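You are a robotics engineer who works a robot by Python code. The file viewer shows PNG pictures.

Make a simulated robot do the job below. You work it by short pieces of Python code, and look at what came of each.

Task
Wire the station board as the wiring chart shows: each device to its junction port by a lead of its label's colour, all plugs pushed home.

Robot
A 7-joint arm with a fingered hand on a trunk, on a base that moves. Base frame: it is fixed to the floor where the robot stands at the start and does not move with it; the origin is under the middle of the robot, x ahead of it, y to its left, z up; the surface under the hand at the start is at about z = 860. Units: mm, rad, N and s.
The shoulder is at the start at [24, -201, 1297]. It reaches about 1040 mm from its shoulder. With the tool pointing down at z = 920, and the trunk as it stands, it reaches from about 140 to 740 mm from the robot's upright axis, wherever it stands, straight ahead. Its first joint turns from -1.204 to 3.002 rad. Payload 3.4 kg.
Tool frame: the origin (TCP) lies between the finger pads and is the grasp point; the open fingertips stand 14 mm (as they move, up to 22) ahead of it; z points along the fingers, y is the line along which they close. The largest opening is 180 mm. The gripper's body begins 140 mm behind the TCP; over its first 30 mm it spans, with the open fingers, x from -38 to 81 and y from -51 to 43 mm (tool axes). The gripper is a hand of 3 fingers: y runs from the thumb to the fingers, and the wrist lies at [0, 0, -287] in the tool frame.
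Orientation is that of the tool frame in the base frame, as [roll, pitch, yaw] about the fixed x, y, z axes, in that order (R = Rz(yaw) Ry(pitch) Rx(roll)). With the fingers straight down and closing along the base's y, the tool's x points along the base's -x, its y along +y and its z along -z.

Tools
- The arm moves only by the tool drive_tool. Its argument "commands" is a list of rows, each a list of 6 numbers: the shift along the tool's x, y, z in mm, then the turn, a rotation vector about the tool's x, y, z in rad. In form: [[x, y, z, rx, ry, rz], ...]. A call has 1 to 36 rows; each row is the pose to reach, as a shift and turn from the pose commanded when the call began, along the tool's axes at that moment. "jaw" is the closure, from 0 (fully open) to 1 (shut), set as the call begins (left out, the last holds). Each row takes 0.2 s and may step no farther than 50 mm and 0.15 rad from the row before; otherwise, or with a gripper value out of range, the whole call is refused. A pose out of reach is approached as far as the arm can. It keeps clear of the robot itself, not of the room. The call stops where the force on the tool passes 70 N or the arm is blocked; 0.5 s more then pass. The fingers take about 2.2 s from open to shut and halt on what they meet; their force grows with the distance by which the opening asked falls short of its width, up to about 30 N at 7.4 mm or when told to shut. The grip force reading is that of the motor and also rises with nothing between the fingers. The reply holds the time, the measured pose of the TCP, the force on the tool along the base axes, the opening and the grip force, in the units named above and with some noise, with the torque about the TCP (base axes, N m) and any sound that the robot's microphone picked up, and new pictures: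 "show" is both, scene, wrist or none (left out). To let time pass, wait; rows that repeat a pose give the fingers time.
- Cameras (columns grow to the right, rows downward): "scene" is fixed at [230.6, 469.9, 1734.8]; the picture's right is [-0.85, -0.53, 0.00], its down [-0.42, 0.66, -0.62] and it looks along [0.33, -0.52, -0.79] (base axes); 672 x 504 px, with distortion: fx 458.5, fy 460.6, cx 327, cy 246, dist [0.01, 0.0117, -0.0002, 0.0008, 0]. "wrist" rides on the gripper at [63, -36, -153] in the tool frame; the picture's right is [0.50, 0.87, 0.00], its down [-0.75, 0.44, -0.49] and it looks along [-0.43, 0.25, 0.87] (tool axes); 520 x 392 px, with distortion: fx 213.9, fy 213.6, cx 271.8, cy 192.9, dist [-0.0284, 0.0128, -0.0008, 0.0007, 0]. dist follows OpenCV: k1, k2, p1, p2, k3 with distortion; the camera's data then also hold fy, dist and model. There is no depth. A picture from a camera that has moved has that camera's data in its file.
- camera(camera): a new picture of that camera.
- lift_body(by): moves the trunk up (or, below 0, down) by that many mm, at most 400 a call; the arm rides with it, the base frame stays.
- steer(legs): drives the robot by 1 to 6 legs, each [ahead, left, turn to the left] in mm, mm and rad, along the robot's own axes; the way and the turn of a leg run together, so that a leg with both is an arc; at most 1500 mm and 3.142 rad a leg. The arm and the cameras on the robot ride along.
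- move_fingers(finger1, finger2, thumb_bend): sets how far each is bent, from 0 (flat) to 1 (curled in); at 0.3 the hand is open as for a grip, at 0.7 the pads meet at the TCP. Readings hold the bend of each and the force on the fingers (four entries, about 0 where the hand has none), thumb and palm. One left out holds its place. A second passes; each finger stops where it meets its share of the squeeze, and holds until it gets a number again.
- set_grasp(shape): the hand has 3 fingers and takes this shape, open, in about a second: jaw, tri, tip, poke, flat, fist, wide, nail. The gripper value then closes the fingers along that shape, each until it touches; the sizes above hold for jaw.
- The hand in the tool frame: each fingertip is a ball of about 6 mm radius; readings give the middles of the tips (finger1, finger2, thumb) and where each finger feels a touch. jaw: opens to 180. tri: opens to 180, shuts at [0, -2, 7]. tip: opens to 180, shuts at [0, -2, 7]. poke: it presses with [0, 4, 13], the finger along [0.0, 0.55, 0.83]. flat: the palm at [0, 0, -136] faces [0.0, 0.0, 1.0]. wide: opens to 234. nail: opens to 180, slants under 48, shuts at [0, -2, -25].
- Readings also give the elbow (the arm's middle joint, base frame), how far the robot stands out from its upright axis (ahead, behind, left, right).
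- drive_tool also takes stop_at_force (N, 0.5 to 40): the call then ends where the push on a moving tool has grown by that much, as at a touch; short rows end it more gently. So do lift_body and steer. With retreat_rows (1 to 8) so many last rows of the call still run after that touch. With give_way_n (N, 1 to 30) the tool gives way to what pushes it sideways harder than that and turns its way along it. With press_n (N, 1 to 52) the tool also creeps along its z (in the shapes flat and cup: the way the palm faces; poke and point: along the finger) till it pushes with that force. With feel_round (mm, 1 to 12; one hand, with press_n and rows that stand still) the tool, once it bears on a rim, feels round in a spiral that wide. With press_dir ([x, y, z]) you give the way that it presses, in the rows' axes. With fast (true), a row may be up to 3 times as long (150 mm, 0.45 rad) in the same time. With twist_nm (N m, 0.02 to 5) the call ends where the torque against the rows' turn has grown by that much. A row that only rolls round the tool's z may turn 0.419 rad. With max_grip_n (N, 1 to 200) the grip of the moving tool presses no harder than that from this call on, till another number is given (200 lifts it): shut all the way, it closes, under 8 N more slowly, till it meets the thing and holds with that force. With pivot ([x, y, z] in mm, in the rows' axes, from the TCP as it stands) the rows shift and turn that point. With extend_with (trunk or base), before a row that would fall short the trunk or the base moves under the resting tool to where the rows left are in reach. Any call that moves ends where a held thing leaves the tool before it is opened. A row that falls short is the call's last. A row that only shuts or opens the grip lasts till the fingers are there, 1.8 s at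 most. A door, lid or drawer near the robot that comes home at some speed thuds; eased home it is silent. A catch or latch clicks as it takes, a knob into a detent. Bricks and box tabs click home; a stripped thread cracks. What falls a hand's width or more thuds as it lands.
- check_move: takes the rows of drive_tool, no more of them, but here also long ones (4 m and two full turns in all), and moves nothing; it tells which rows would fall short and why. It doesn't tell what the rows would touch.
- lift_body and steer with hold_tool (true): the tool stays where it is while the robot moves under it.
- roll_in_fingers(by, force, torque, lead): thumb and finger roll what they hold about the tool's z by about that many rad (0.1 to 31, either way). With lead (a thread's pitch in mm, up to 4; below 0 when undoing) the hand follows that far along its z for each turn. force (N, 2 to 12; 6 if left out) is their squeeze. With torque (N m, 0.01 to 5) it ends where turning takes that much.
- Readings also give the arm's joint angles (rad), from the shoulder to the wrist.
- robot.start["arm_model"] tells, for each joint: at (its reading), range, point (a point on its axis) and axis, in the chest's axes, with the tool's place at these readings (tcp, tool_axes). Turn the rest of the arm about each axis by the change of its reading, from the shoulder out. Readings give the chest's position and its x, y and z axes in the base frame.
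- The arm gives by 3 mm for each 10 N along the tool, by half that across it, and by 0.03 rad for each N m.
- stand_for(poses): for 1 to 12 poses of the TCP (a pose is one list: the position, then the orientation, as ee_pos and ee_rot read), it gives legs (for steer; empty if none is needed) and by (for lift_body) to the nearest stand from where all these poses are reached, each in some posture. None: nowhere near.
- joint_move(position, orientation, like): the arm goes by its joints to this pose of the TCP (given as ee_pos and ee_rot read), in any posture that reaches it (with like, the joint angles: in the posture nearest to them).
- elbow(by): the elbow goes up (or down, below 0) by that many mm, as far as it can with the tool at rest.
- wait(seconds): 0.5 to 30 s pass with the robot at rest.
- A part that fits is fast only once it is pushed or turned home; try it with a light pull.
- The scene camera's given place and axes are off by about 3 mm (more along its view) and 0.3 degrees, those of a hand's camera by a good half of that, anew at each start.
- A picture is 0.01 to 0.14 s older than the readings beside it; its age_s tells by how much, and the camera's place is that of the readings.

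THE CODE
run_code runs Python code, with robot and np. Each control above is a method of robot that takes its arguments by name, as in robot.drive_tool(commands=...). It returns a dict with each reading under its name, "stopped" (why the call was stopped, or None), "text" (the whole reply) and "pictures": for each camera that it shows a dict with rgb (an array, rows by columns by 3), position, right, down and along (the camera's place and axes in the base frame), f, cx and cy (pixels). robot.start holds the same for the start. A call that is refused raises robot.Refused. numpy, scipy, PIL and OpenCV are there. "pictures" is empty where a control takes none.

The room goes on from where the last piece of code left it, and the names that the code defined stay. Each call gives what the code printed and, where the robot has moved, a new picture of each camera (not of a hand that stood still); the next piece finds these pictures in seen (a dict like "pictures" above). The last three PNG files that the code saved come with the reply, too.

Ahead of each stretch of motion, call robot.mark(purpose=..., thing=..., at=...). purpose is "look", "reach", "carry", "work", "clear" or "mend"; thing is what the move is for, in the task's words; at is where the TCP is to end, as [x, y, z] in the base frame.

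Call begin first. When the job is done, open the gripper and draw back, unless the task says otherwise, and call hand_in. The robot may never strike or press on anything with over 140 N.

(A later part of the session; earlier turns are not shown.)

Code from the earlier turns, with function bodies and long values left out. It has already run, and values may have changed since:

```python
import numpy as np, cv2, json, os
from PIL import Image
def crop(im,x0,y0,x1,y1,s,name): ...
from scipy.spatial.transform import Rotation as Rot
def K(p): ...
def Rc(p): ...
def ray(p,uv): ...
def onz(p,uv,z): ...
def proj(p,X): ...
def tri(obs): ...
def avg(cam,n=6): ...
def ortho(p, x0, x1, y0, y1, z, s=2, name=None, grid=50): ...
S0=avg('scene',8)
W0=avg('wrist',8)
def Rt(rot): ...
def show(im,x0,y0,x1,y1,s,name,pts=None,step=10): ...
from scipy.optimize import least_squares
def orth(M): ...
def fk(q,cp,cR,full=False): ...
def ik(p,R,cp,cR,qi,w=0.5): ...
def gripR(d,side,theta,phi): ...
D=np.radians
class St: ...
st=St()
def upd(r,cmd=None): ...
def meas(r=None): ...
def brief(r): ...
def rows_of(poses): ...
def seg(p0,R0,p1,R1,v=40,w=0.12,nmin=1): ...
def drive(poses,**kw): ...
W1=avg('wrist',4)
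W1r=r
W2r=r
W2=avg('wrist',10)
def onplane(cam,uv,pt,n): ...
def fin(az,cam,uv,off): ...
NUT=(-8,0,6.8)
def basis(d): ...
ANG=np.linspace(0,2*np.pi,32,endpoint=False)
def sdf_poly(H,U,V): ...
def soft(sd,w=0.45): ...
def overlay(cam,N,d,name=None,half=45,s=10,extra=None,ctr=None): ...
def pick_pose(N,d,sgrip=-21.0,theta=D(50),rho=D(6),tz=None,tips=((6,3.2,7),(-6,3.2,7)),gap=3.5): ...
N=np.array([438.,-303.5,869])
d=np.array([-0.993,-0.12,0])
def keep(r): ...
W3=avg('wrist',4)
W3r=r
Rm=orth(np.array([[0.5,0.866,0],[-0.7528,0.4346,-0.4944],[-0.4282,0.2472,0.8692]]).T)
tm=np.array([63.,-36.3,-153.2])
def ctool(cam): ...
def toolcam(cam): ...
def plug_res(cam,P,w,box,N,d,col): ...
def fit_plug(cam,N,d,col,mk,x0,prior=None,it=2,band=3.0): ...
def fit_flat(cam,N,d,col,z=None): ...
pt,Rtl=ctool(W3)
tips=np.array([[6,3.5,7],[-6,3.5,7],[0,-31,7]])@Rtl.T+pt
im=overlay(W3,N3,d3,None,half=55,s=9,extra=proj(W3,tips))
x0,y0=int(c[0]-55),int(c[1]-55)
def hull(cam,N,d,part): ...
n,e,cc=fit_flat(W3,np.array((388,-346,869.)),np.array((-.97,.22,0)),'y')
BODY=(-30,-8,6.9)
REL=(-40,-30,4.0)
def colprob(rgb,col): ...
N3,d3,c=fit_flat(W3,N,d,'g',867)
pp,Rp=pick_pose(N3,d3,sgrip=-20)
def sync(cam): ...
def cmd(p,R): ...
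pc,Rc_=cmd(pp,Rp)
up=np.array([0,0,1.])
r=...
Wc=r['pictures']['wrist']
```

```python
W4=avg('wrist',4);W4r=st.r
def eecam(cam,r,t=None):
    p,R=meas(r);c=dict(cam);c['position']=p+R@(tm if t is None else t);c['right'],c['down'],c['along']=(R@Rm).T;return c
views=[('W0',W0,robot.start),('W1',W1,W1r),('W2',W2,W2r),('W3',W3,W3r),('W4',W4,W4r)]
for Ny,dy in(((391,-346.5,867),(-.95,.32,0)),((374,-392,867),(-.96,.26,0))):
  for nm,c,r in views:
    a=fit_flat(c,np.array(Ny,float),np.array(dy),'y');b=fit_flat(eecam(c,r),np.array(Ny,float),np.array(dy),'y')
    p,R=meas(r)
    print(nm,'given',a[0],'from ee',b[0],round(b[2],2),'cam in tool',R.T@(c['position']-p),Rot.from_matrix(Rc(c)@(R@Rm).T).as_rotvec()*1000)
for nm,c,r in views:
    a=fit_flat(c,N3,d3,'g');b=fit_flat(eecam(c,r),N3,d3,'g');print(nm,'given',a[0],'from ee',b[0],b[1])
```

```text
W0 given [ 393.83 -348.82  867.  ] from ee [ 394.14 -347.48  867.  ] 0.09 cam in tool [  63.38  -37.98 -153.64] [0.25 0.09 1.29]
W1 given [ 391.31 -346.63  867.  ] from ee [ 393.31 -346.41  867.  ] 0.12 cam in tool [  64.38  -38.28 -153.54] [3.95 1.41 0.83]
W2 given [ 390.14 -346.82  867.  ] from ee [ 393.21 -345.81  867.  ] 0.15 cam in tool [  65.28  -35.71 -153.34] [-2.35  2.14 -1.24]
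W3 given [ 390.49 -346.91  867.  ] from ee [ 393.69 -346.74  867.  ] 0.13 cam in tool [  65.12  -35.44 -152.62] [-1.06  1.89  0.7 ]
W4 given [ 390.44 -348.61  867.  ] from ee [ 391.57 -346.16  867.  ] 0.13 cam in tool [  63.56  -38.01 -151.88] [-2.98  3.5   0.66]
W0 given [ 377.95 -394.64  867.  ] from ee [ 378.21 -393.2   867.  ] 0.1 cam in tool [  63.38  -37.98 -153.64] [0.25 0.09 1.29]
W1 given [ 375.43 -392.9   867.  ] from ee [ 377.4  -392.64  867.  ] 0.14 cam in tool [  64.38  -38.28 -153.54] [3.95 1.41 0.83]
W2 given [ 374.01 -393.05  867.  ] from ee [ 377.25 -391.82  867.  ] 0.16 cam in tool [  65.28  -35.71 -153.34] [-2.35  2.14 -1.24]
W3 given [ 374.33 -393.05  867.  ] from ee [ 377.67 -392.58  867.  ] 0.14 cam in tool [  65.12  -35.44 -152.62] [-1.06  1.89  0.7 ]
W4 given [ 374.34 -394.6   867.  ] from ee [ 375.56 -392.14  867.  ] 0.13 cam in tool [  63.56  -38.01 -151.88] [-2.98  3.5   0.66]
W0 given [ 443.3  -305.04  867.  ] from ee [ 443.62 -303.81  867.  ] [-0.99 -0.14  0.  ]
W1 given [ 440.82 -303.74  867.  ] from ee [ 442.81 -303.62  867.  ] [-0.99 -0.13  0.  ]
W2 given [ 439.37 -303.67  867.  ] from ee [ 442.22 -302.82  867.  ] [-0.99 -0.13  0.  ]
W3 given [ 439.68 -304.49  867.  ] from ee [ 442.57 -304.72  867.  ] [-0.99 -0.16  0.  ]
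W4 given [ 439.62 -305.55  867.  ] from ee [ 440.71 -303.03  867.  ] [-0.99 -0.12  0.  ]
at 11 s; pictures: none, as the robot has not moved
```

```python
c=eecam(W4,W4r);n,e,_=fit_flat(c,N3,d3,'g');p,R=meas();print('in tool before',R.T@(n-p),R.T@e,'planned',st.Nt,st.dt)
st.p,st.R=meas()
r=keep(robot.move_fingers(thumb_bend=0.70));brief(r);print(r['text'])
W5=avg('wrist',4);W5r=r
c=eecam(W5,r);n,e,_=fit_flat(c,N3,d3,'g');p,R=meas();print('in tool after',R.T@(n-p),R.T@e)
overlay(c,n,e,'a.png',half=55,s=9,extra=proj(c,np.array(r['fingertips'])@R.T+p))
```

```text
in tool before [14.55 -9.17 23.72] [0.75 0.14 0.65] planned [15.08 -6.85 22.  ] [0.75 0.11 0.65]
t 12.0 stop None pos [465.5, -287.4, 877.4] rot [3.004, -0.696, -2.794] F [0.3, -0.7, 3.4] M [-0.1, -0.03, 0.0] open 11.5 gf 1.4 
   ff [0.0, 0.1, 0.2, 0.0, 3.1, 0.0] tips [[5.8, 5.1, 7.6], [-6.0, 3.6, 7.9], [0.7, -22.3, 9.9]] bend [0.7, 0.7, 0.65] q [1.164, 1.04, -1.553, 1.573, -1.508, 1.876, 1.836]
   extra {'mean force': [0.31, -0.83, 2.56], 'touch': [None, None, [-4.5, -24.3, 16.7]]}
time: 12.0
ee_pos: [465.5, -287.4, 877.4]
ee_rot: [3.004, -0.696, -2.794]
force: [0.3, -0.7, 3.4]
mean force: [0.31, -0.83, 2.56]
moment: [-0.1, -0.03, 0.0]
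opening: 11.5
grip_force: 1.4
shape: fingers
bend: [0.7, 0.7, 0.65]
finger forces: [0.0, 0.1, 0.2, 0.0, 3.1, 0.0]
fingertips: [[5.8, 5.1, 7.6], [-6.0, 3.6, 7.9], [0.7, -22.3, 9.9]]
touch: [-, -, [-4.5, -24.3, 16.7]]
joint angles: [1.164, 1.04, -1.553, 1.573, -1.508, 1.876, 1.836]
elbow: [380.2, -465.0, 1206.0]
trunk travel left (down, up): [-404.0, 139.0]
robot x, y, heading: [153.8, 51.1, 0.001]
stands out: [582.0, 279.0, 258.0, 594.0]
chest position: [159.1, 42.9, 1296.4]
chest axes: [[0.9999, 0.0001, -0.0161], [0.0, 1.0, 0.0052], [0.0161, -0.0052, 0.9999]]
in tool after [12.74 -4.37 23.82] [0.74 0.2  0.65]
at 12 s; pictures: scene, wrist, a.png
```

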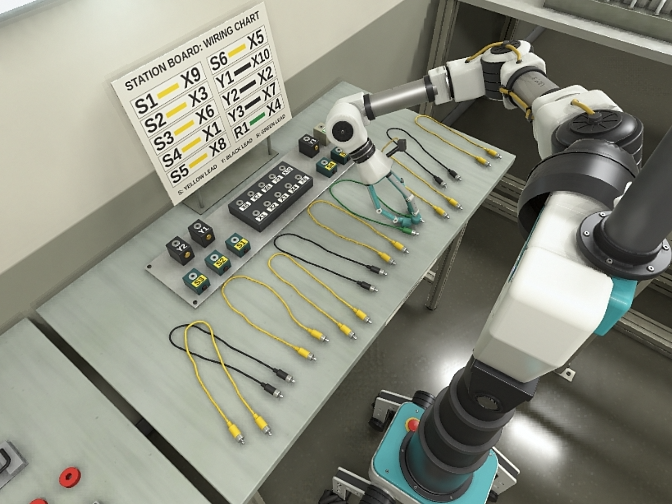

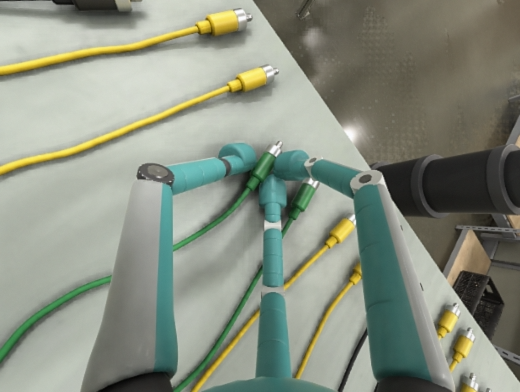

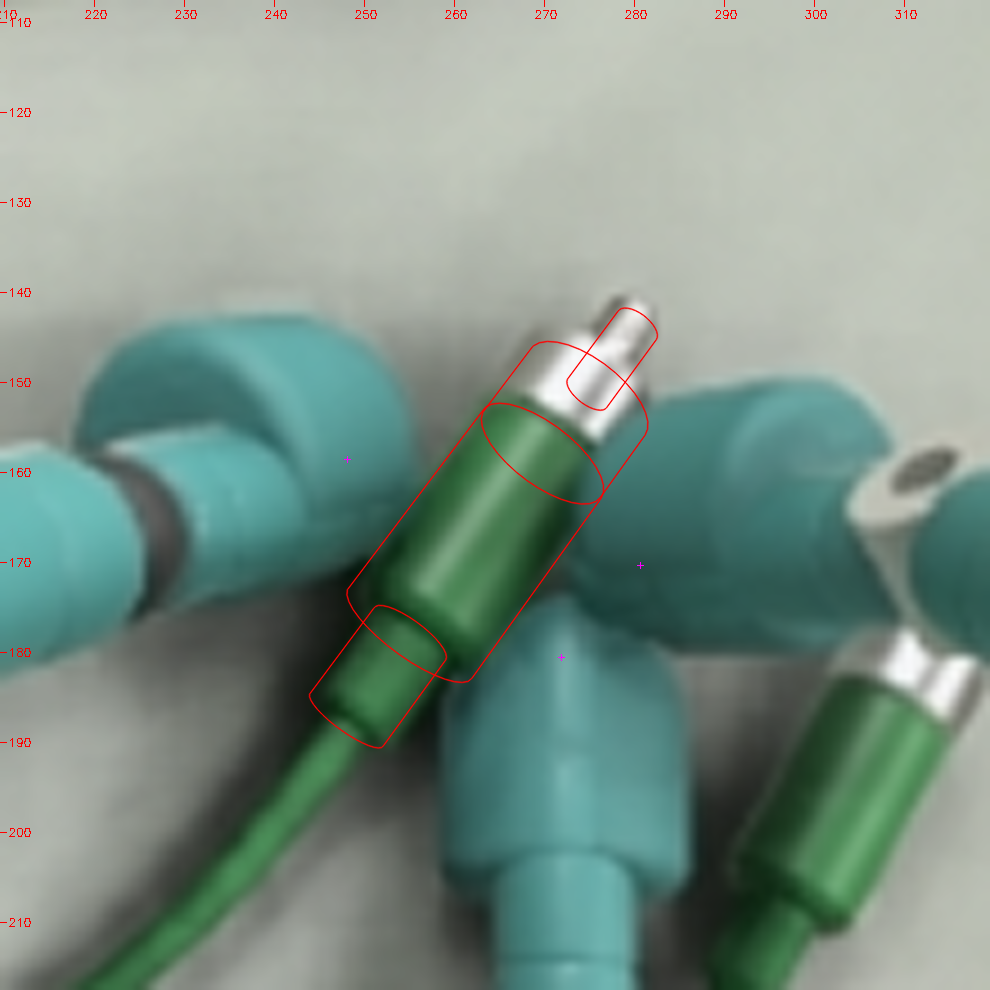

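```python
robot.mark(purpose='reach',thing='green lead, first plug',at=[465,-288,878])
r=drive([(st.p+up*1.2,st.R)]);brief(r)
r=keep(robot.move_fingers(thumb_bend=0.70));brief(r)
W5=avg('wrist',4);W5r=r
c=eecam(W5,r);n,e,_=fit_flat(c,N3,d3,'g');p,R=meas();print('in tool after',R.T@(n-p),R.T@e)
overlay(c,n,e,'a.png',half=55,s=9,extra=proj(c,np.array(r['fingertips'])@R.T+p))
```

```text
t 12.8 stop None pos [464.1, -288.2, 878.7] rot [3.0, -0.694, -2.789] F [-0.1, -0.5, -0.7] M [0.0, 0.01, -0.02] open 10.3 gf 0.2 
   ff [0.0, 0.6, 0.0, 0.0, 0.4, 0.1] tips [[5.8, 5.1, 7.6], [-6.0, 4.3, 8.2], [0.5, -20.4, 10.3]] bend [0.7, 0.7, 0.66] q [1.164, 1.042, -1.552, 1.576, -1.506, 1.876, 1.838]
   extra {'touch': [None, [-4.2, 0.0, 7.9], [-0.7, -14.7, 10.3]], "joints allow a turn about the tool's z of": [1.047, -4.712]}
t 14.3 stop None pos [464.1, -286.7, 880.5] rot [3.0, -0.696, -2.791] F [0.8, 1.0, 4.6] M [0.01, 0.0, -0.02] open 8.2 gf 7.6 
   ff [0.1, 8.7, 0.1, 0.1, 6.8, 0.0] tips [[5.0, 7.6, 7.7], [-5.4, 5.5, 7.6], [-0.6, -15.8, 11.4]] bend [0.69, 0.7, 0.69] q [1.166, 1.042, -1.552, 1.576, -1.503, 1.88, 1.838]
   extra {'mean force': [0.05, 0.0, 3.3], 'touch': [None, [-4.0, 2.3, 10.9], [-2.2, -12.4, 12.3]]}
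in tool after [10.95 -4.15 26.41] [0.75 0.11 0.65]
at 14 s; pictures: scene, wrist, a.png
```

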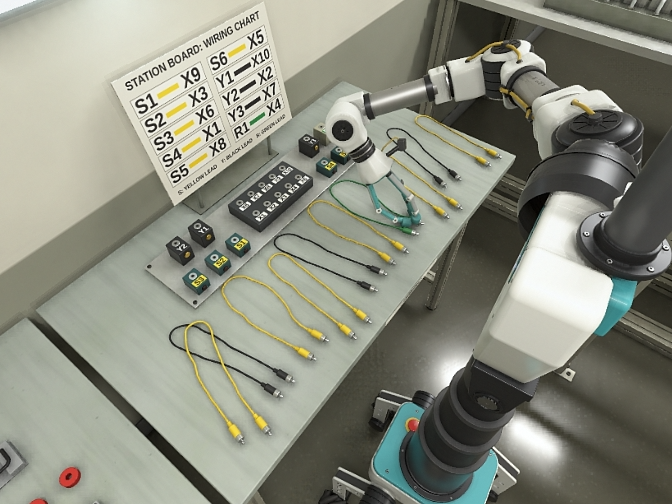

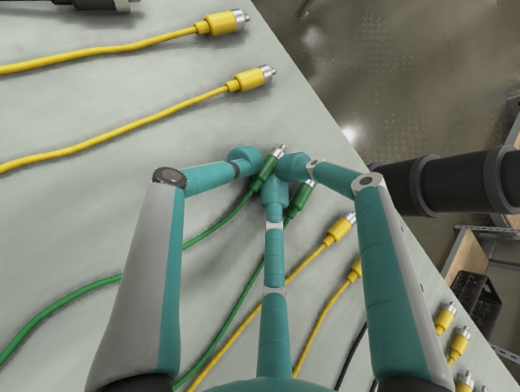

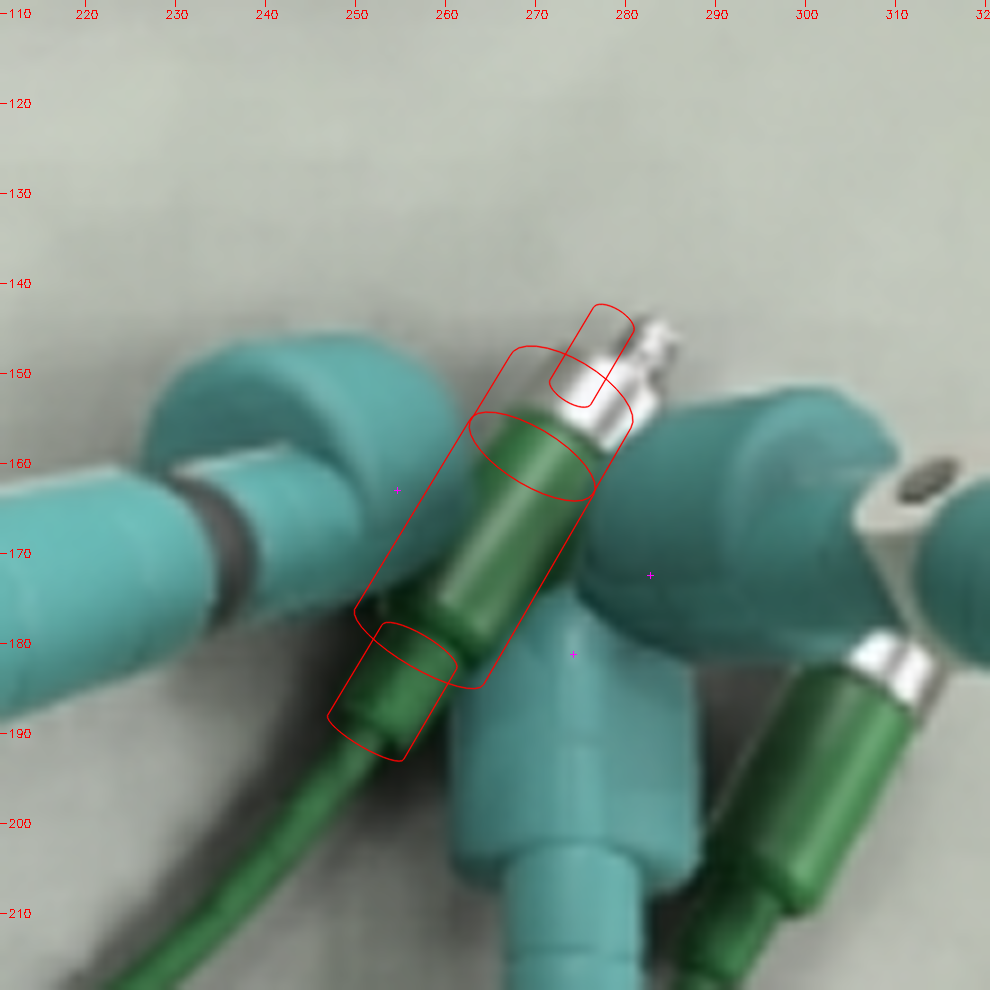

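```python
r=keep(robot.move_fingers(finger1=0.76,finger2=0.73,thumb_bend=0.78));brief(r)
W5=avg('wrist',4);W5r=r
c=eecam(W5,r);p,R=meas()
show(c['rgb'],215,115,325,225,9,'a.png',proj(c,np.array(r['fingertips'])@R.T+p))
```

```text
t 15.7 stop None pos [464.1, -287.9, 882.4] rot [2.998, -0.699, -2.791] F [-0.6, -0.5, 9.0] M [-0.04, 0.06, -0.02] open 0.0 gf 0.0 
   ff [0.1, 0.0, 0.0, 0.0, 0.0, 0.1] tips [[2.8, -1.3, 2.7], [-0.1, 7.3, 4.3], [0.0, -7.3, 7.2]] bend [0.72, 0.71, 0.69] q [1.168, 1.042, -1.55, 1.574, -1.501, 1.883, 1.836]
   extra {'mean force': [-0.33, -0.18, 7.24]}
at 16 s; pictures: scene, wrist, a.png
```

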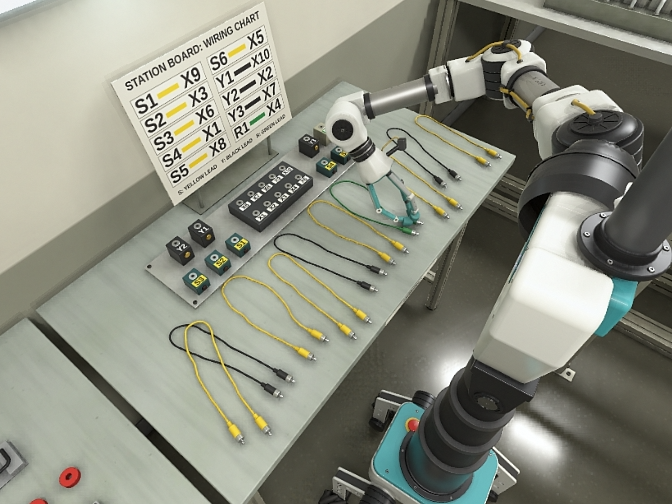

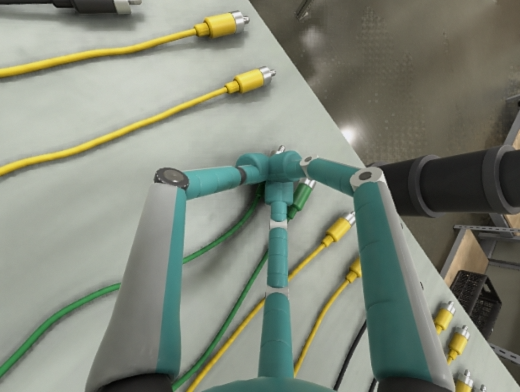

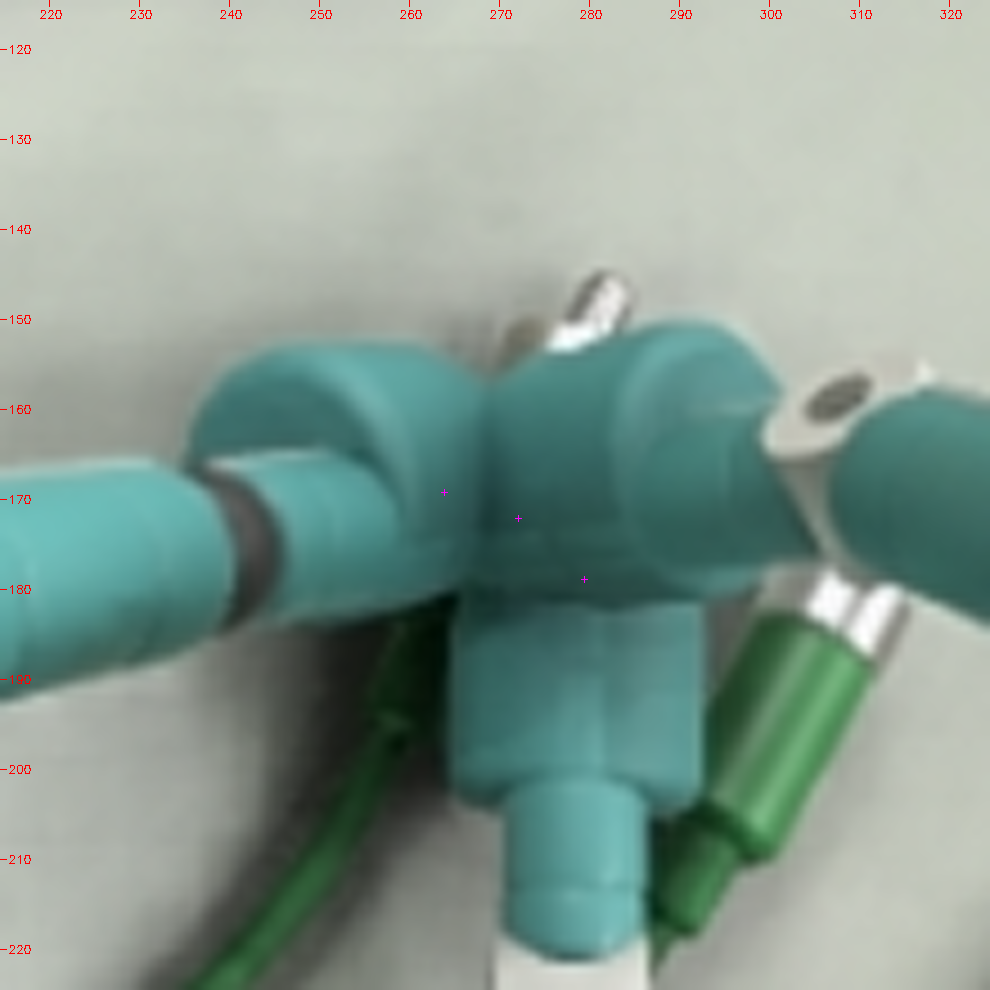

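```python
print(st.r['text'])
S5=avg('scene',10);p,R=meas();tips=np.array(st.r['fingertips'])@R.T+p
u,v=proj(S5,p).astype(int); show(S5['rgb'],u-40,v-35,u+30,v+25,16,'a.png',proj(S5,tips),step=5)
print(tips)
```

```text
time: 15.7
ee_pos: [464.1, -287.9, 882.4]
ee_rot: [2.998, -0.699, -2.791]
force: [-0.6, -0.5, 9.0]
mean force: [-0.33, -0.18, 7.24]
moment: [-0.04, 0.06, -0.02]
opening: 0.0
grip_force: 0.0
shape: fingers
bend: [0.72, 0.71, 0.69]
finger forces: [0.1, 0.0, 0.0, 0.0, 0.0, 0.1]
fingertips: [[2.8, -1.3, 2.7], [-0.1, 7.3, 4.3], [0.0, -7.3, 7.2]]
joint angles: [1.168, 1.042, -1.55, 1.574, -1.501, 1.883, 1.836]
elbow: [380.2, -465.0, 1206.0]
trunk travel left (down, up): [-404.0, 139.0]
robot x, y, heading: [153.7, 51.1, 0.001]
stands out: [582.0, 279.0, 258.0, 594.0]
chest position: [157.8, 44.9, 1297.1]
chest axes: [[0.9999, 0.0001, -0.0157], [0.0, 1.0, 0.0045], [0.0157, -0.0045, 0.9999]]
[[ 460.67 -290.11  882.01]
 [ 459.54 -281.22  879.88]
 [ 461.29 -295.52  876.15]]
at 16 s; pictures: a.png
```

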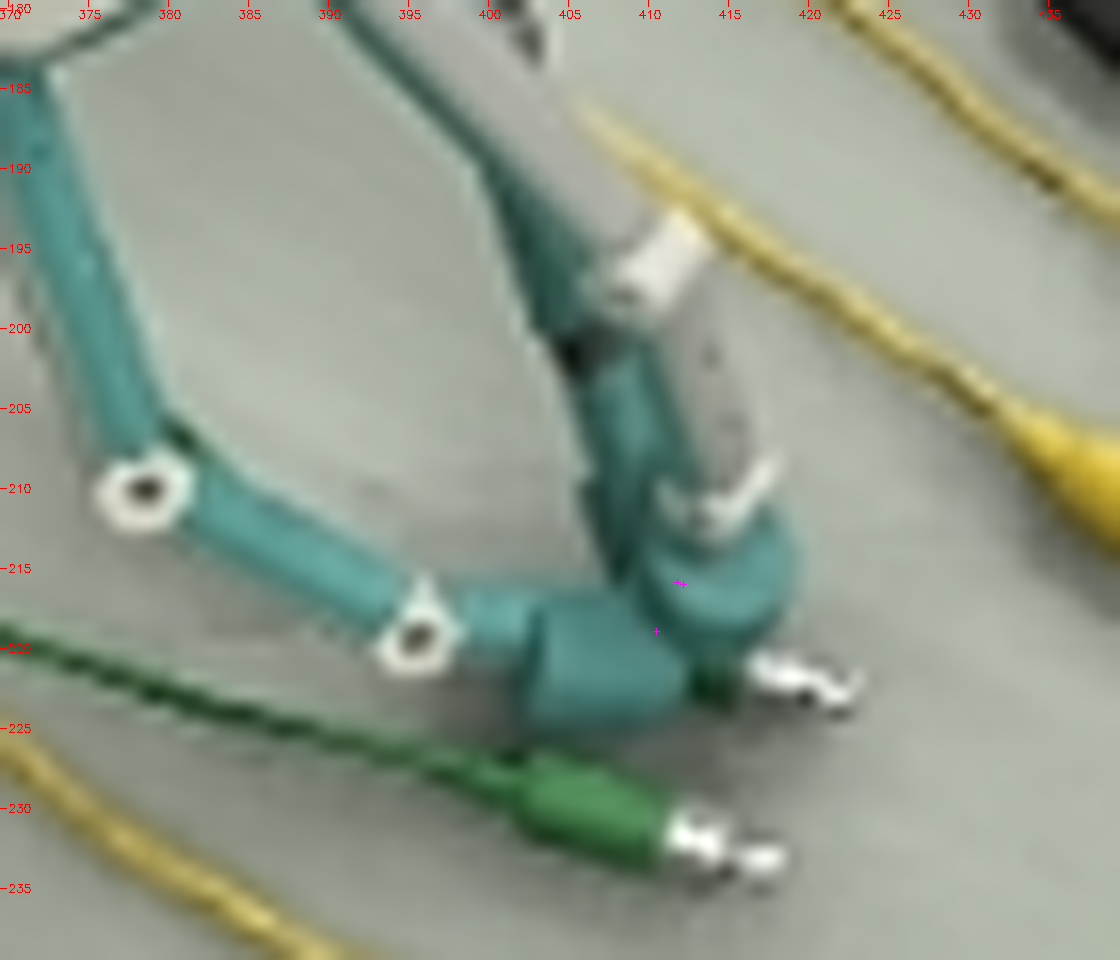

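```python
def jaw_r(r): return float(np.clip((96-r)/89.8,0,1))
PHI=D(30);UU=np.array([np.cos(PHI),np.sin(PHI),0])
def pick_pose(N,d,sgrip=-22.5,theta=D(40),zc=None):
    """pinch centre (between thumb and finger2 at r=15) on the plug's axis"""
    d=np.array([d[0],d[1],0.]);d/=np.linalg.norm(d)
    R=gripR(d,up,theta,PHI);G=-7.5*UU+[0,0,7]
    C=N+d*sgrip
    if zc is not None:C[2]=zc
    return C-R@G,R
Ng=np.array([440.5,-296.,867.5]);dg=d3
pp,Rp=pick_pose(Ng,dg)
st.p,st.R=meas()
pre=pp+up*25
ps=[(st.p+up*3,st.R),(st.p+up*12,st.R)]+seg(st.p+up*12,st.R,pre,Rp)
print(robot.check_move(commands=rows_of(ps+[(pp,Rp)]))['text'])
robot.mark(purpose='mend',thing='green lead, first plug',at=[float(v) for v in pp])
r=drive(ps,jaw=jaw_r(18.5));brief(r)
W6=avg('wrist',4);W6r=r;c=eecam(W6,r);p,R=meas()
n,e,cc=fit_flat(c,Ng,dg,'g');print(n,e,cc,p-pre)
overlay(c,n,e,'a.png',half=55,s=9,extra=proj(c,np.array(r['fingertips'])@R.T+p))
```

```text
every row is in reach
fingertips at the last pose, as now bent (base frame): [[461.0, -297.0, 873.0], [458.0, -290.0, 874.0], [461.0, -299.0, 866.0]]
t 17.6 stop None pos [463.0, -293.0, 899.5] rot [2.611, -0.725, -2.252] F [-0.1, 0.2, 0.2] M [0.0, 0.04, 0.01] open 24.5 gf 0.1 
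   ff [0.0, 0.0, 0.0, 0.0, 0.1, 0.1] tips [[15.9, 9.5, 8.0], [-16.0, 9.2, 7.8], [-0.4, -18.9, 7.8]] bend [0.64, 0.64, 0.64] q [1.354, 0.956, -1.836, 1.463, -1.36, 1.922, 1.419]
   extra {"joints allow a turn about the tool's z of": [1.571, -4.363]}
[ 439.47 -296.46  867.5 ] [-0.97 -0.23  0.  ] 0.20466285988574834 [-0.26 -0.56 -3.24]
at 18 s; pictures: scene, wrist, a.png
```

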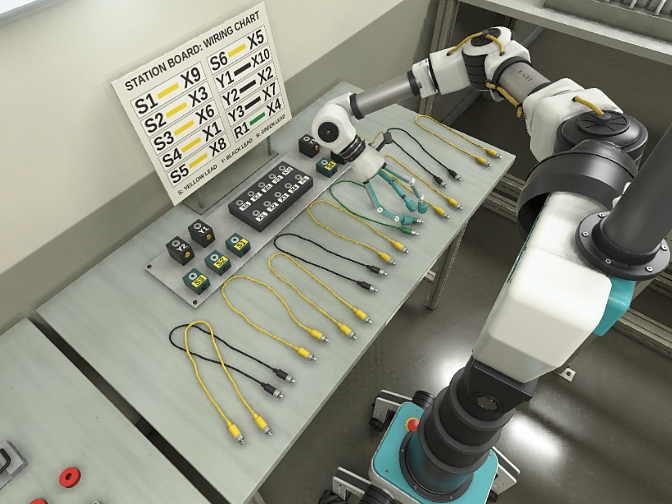

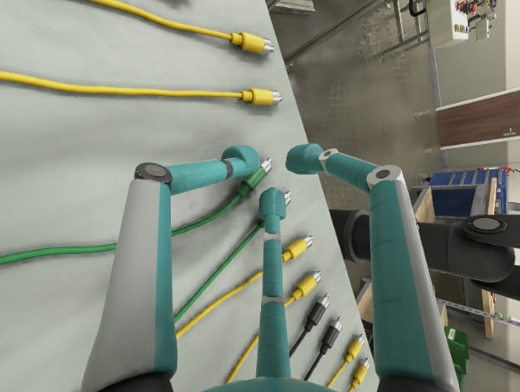

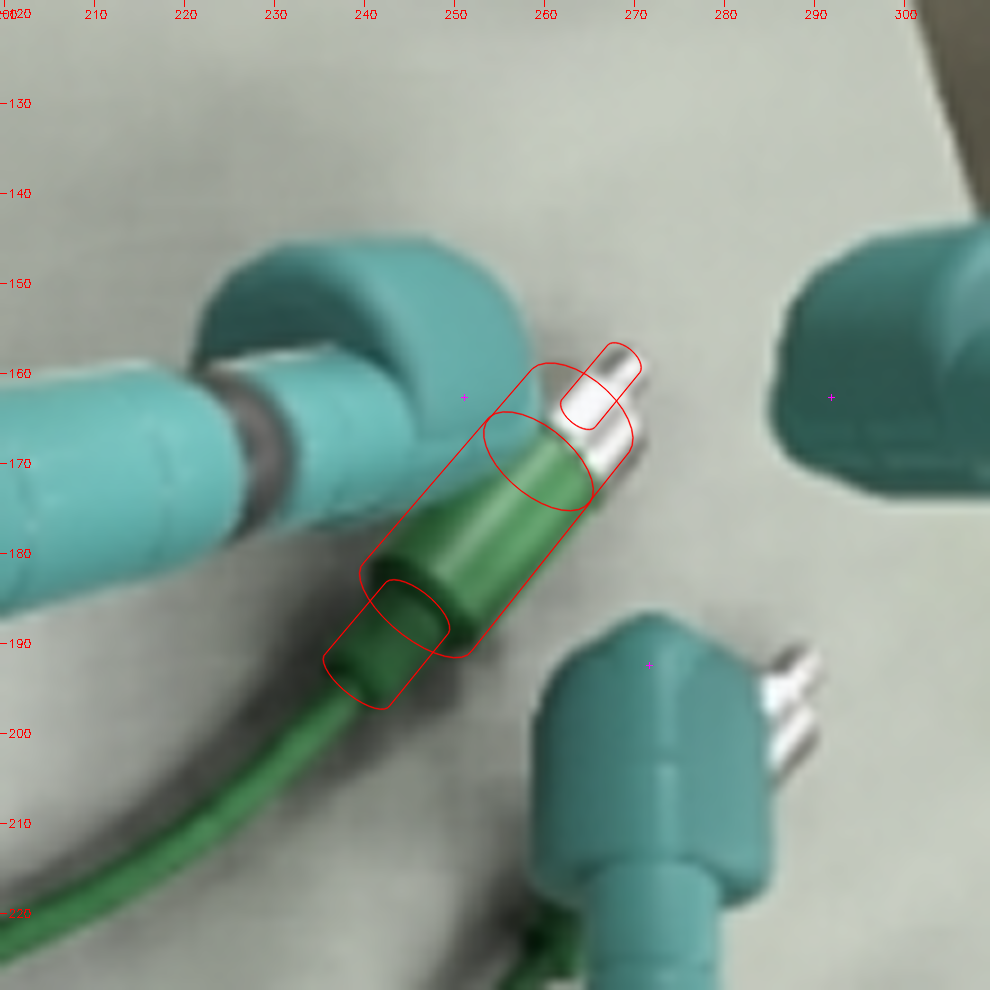

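```python
st.p,st.R=meas()
Ng,dg=n,e
pp,Rp=pick_pose(Ng,dg,zc=868.)
print(pp)
r=drive(seg(st.p,st.R,pp+up*12,Rp,v=10)+[(pp+up*h,Rp) for h in (8,5.5,4,3,2,1,0,-1,-2,-3)],stop_at_force=2.0);brief(r)
W7=avg('wrist',4);W7r=r;c=eecam(W7,r);p,R=meas()
n,e,cc=fit_flat(c,Ng,dg,'g');print(n,e,cc,p-pp,'tips',np.array(r['fingertips'])@R.T+p)
print('in tool',R.T@(n-p),R.T@e,'pinch in plug frame',(p+R@(-7.5*UU+[0,0,7])-n)@np.array([e,np.cross(e,up),up]).T)
overlay(c,n,e,'a.png',half=55,s=9,extra=proj(c,np.array(r['fingertips'])@R.T+p))
```

```text
[ 461.87 -291.06  878.24]
t 20.1 stop stopped in row 9: the force on the tool changed by as much as was asked; the commanded pose now lies on the row's line, as far along as the tool got pos [461.4, -289.9, 879.4] rot [2.605, -0.723, -2.179] F [-0.4, 0.5, 1.1] M [0.02, -0.02, -0.01] open 24.6 gf 0.1 
   ff [0.0, 0.4, 0.0, 0.1, 0.0, 0.0] tips [[15.9, 9.5, 8.0], [-15.7, 8.8, 6.9], [-0.4, -18.9, 7.8]] bend [0.64, 0.65, 0.64] q [1.421, 0.899, -1.99, 1.456, -1.339, 1.841, 1.367]
   extra {'touch': [None, [-37.2, 20.4, -8.8], None], "joints allow a turn about the tool's z of": [1.571, -4.363], 'stopped in row 9': "the force on the tool changed by as much as was asked; the commanded pose now lies on the row's line, as far along as the tool got"}
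[ 440.07 -295.27  867.5 ] [-0.98 -0.21  0.  ] 0.21517537513345497 [-0.47  1.16  1.16] tips [[ 443.77 -293.78  888.41]
 [ 458.48 -274.68  867.94]
 [ 465.44 -305.54  866.86]]
in tool [ 4.57  2.24 24.49] [0.55 0.34 0.76] pinch in plug frame [-21.47   0.67   1.65]
at 20 s; pictures: scene, wrist, a.png
```

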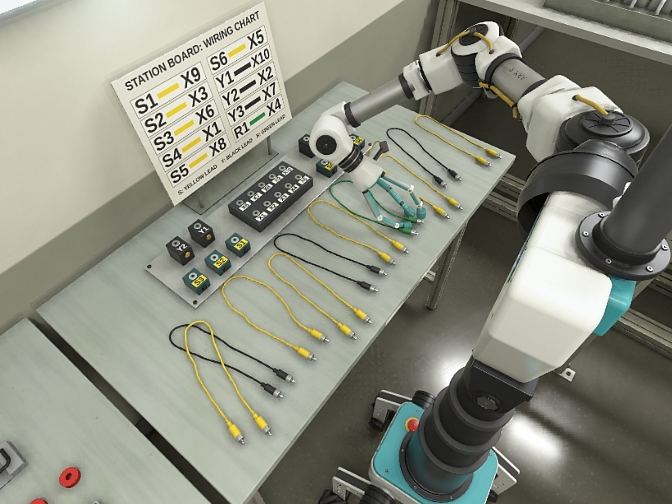

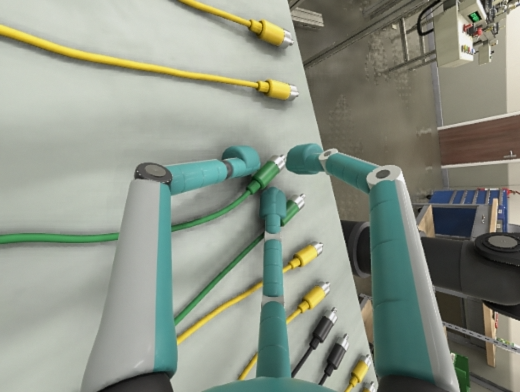

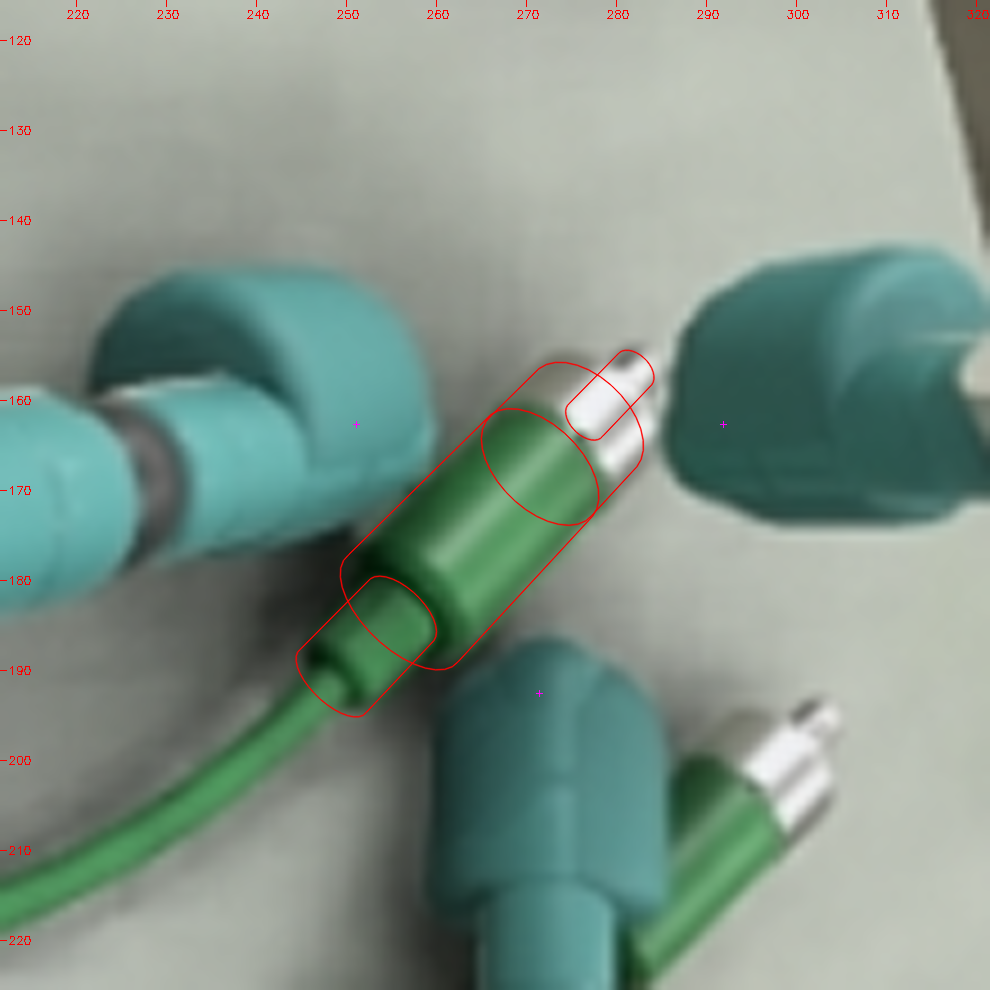

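```python
st.p,st.R=meas()
r=drive([(st.p-up*1.5,st.R)]*5,jaw=1.0,max_grip_n=12);brief(r)
W8=avg('wrist',4);W8r=r;c=eecam(W8,r);p,R=meas()
print('tips',np.array(r['fingertips'])@R.T+p)
show(c['rgb'],215,115,325,225,9,'a.png',proj(c,np.array(r['fingertips'])@R.T+p))
```

```text
t 21.6 stop None pos [461.7, -290.3, 879.3] rot [2.603, -0.724, -2.178] F [0.0, 0.0, 4.1] M [0.0, 0.03, -0.04] open 10.0 gf 8.1 
   ff [5.7, 6.0, 0.0, 0.0, 5.2, 0.0] tips [[2.4, 2.8, 6.3], [-7.0, 8.0, 6.2], [0.0, -10.9, 6.0]] bend [0.71, 0.69, 0.67] q [1.419, 0.899, -1.99, 1.45, -1.339, 1.843, 1.363]
   extra {'mean force': [0.17, 0.06, 1.67], 'touch': [[2.6, 2.7, 11.7], [-7.2, 4.0, 10.5], [-2.9, -8.3, 6.5]], "joints allow a turn about the tool's z of": [1.571, -4.363]}
tips [[ 454.55 -290.72  877.91]
 [ 455.98 -280.92  873.75]
 [ 462.8  -299.73  871.25]]
at 22 s; pictures: scene, wrist, a.png
```

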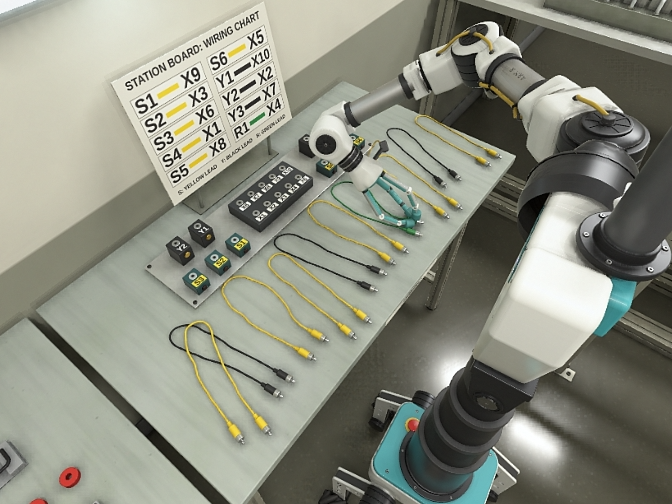

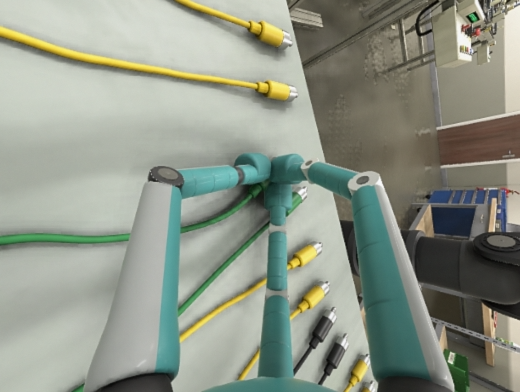

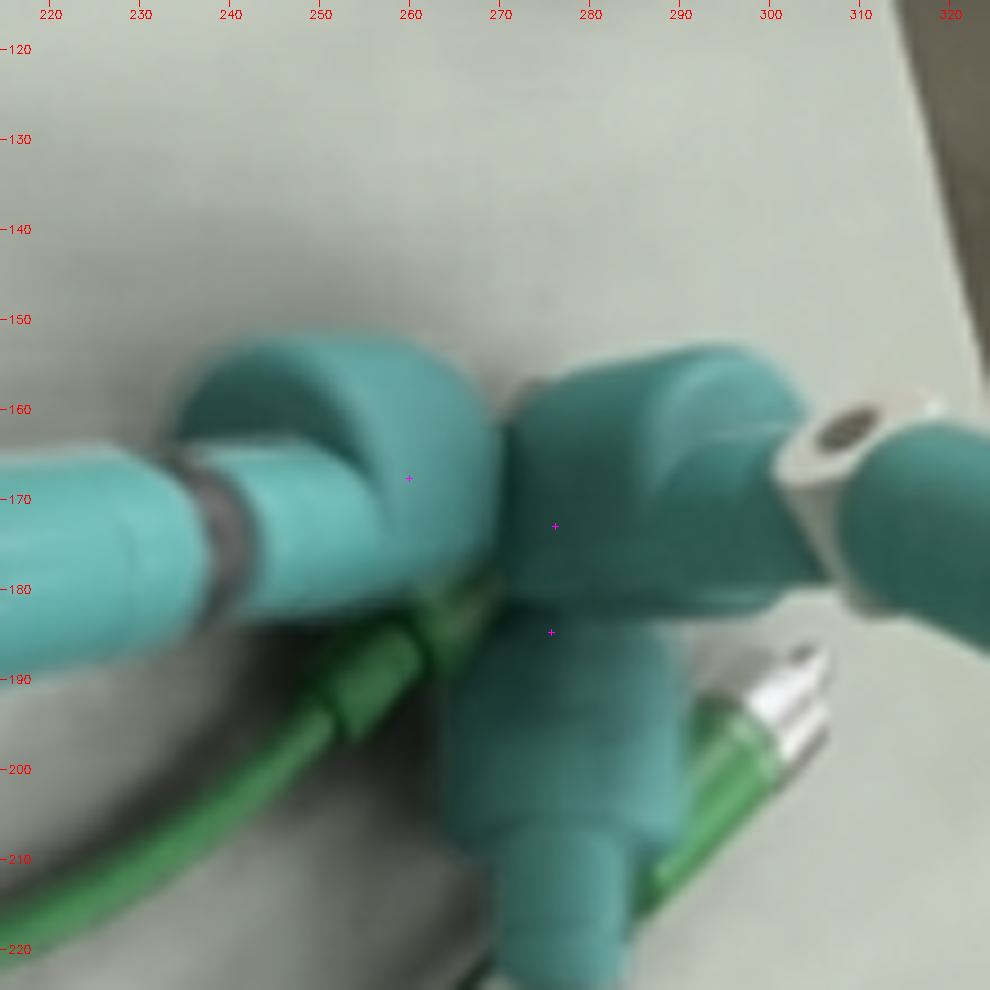

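```python
p0_=st.p.copy()
r=drive([(p0_,st.R),(p0_-up*1,st.R),(p0_-up*2.3,st.R),(p0_-up*3.5,st.R),(p0_-up*3.5,st.R)],jaw=jaw_r(15.5));brief(r)
def state(name='a.png',col='g',fit=None):
    W=avg('wrist',3);c=eecam(W,st.r);p,R=meas();r=st.r
    T=np.array(r['fingertips'])@R.T+p
    print('tips',T.round(1).tolist())
    if 'touch' in r: print('touch',[None if t is None else (p+R@np.array(t)).round(1).tolist() for t in r['touch']])
    if fit is not None:
        n,e,cc=fit_flat(c,fit[0],fit[1],col);print('plug',n,e,round(cc,2),'tips in plug frame',((T-n)@np.array([e,np.cross(e,up),up]).T).round(1).tolist())
        overlay(c,n,e,name,half=55,s=9,extra=proj(c,T));return c,n,e
    show(c['rgb'],215,115,325,225,9,name,proj(c,T));return c
c,n,e=state(fit=(Ng,dg))
```

```text
t 25.6 stop None pos [463.3, -291.3, 877.6] rot [2.606, -0.726, -2.179] F [0.7, -1.7, 10.3] M [-0.12, -0.01, 0.01] open 17.1 gf 0.0 
   ff [0.1, 1.2, 0.0, 0.1, 8.8, 0.1] tips [[14.3, 7.7, 6.7], [-13.0, 7.4, 8.3], [0.1, -14.3, 7.3]] bend [0.66, 0.66, 0.66] q [1.414, 0.894, -1.99, 1.443, -1.344, 1.843, 1.361]
   extra {'touch': [None, [-13.8, 4.5, 14.8], [-4.4, -15.4, 13.9]], "joints allow a turn about the tool's z of": [1.571, -4.363]}
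tips [[448.3, -295.3, 885.7], [458.9, -279.1, 866.5], [465.1, -303.7, 867.5]]
touch [None, [455.9, -282.0, 860.6], [462.7, -302.9, 859.9]]
plug [ 441.11 -294.93  867.5 ] [-0.98 -0.21  0.  ] 0.25 tips in plug frame [[-6.9, -1.9, 18.2], [-20.7, 11.7, -1.0], [-21.6, -13.6, 0.0]]
at 26 s; pictures: scene, wrist, a.png
```

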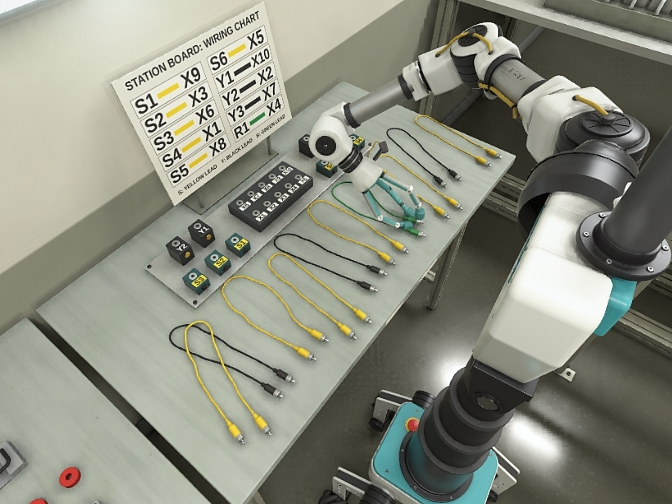

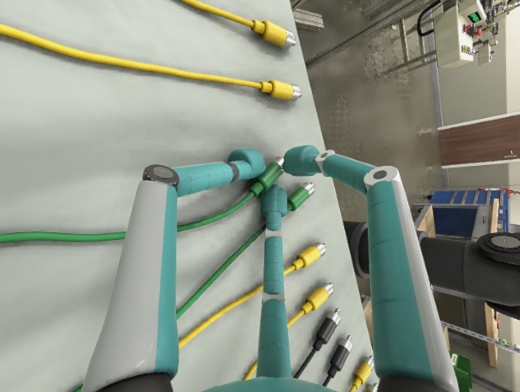

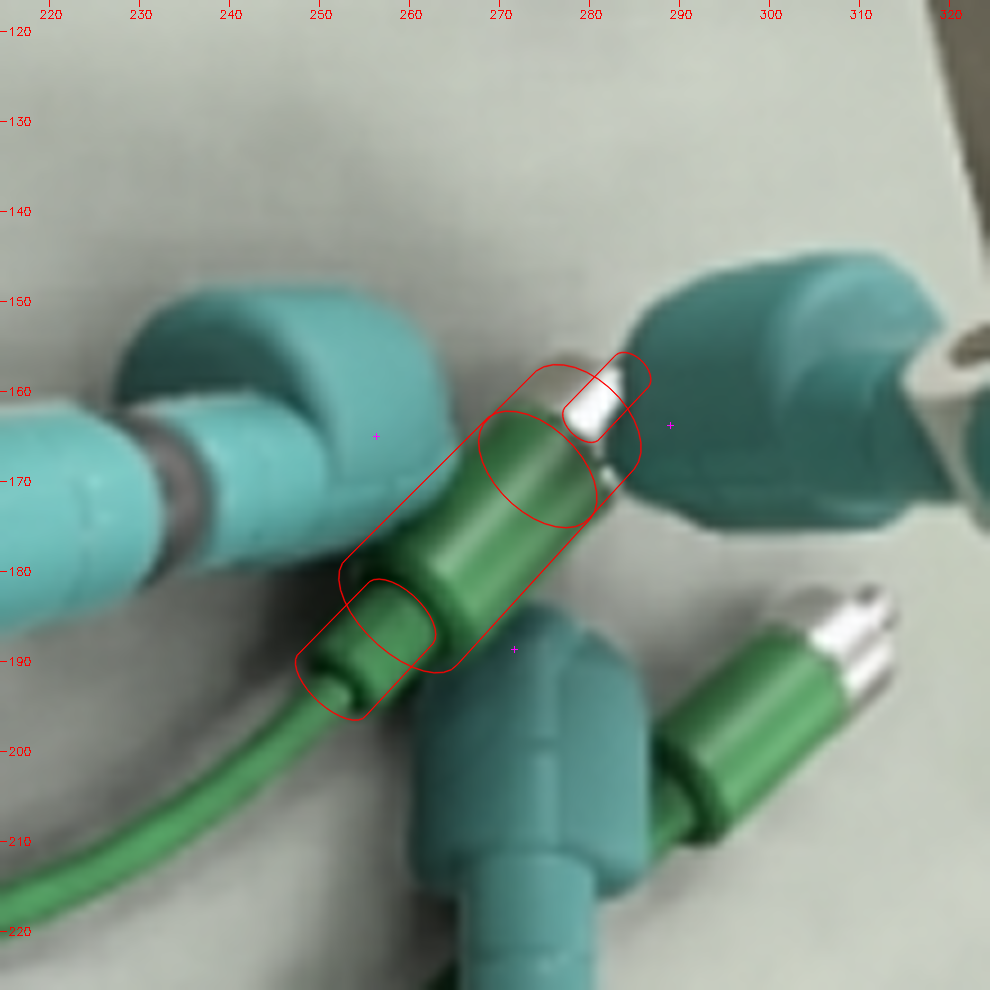

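```python
G=-7.5*UU+np.array([0,0,7.])
def about(p,R,c,rv):
    Q=Rot.from_rotvec(rv).as_matrix();return c+Q@(p-c),Q@R
# thumb is on the -lat side; raise it
lat=np.cross(dg,up);sg=np.sign(np.cross(dg,-lat)[2])
p1,R1=about(st.p,st.R,st.p+st.R@G,dg*sg*D(4))
r=drive([(p1,R1)]*4,jaw=jaw_r(10),max_grip_n=16);brief(r)
c,n,e=state(fit=(Ng,dg))
```

```text
t 27.1 stop None pos [463.0, -289.6, 876.3] rot [2.676, -0.77, -2.227] F [1.2, 0.2, 8.5] M [0.02, 0.1, 0.01] open 9.0 gf 4.9 
   ff [0.0, 11.4, 0.0, 0.0, 0.0, 0.0] tips [[7.2, 0.3, 4.8], [3.0, 8.0, 3.4], [0.5, -8.1, 6.4]] bend [0.7, 0.72, 0.68] q [1.422, 0.876, -1.998, 1.459, -1.365, 1.848, 1.431]
   extra {'mean force': [0.35, -0.58, 7.74], 'touch': [None, [2.7, 5.6, 8.2], None], "joints allow a turn about the tool's z of": [1.571, -4.363]}
tips [[456.2, -294.5, 878.3], [455.0, -285.7, 878.8], [462.3, -297.7, 869.9]]
touch [None, [452.9, -288.5, 874.7], None]
plug [ 455.63 -254.97  867.5 ] [-0.38  0.93  0.  ] 0.37 tips in plug frame [[-36.8, -14.5, 10.8], [-28.2, -12.2, 11.3], [-42.1, -10.1, 2.4]]
at 27 s; pictures: scene, wrist, a.png
```

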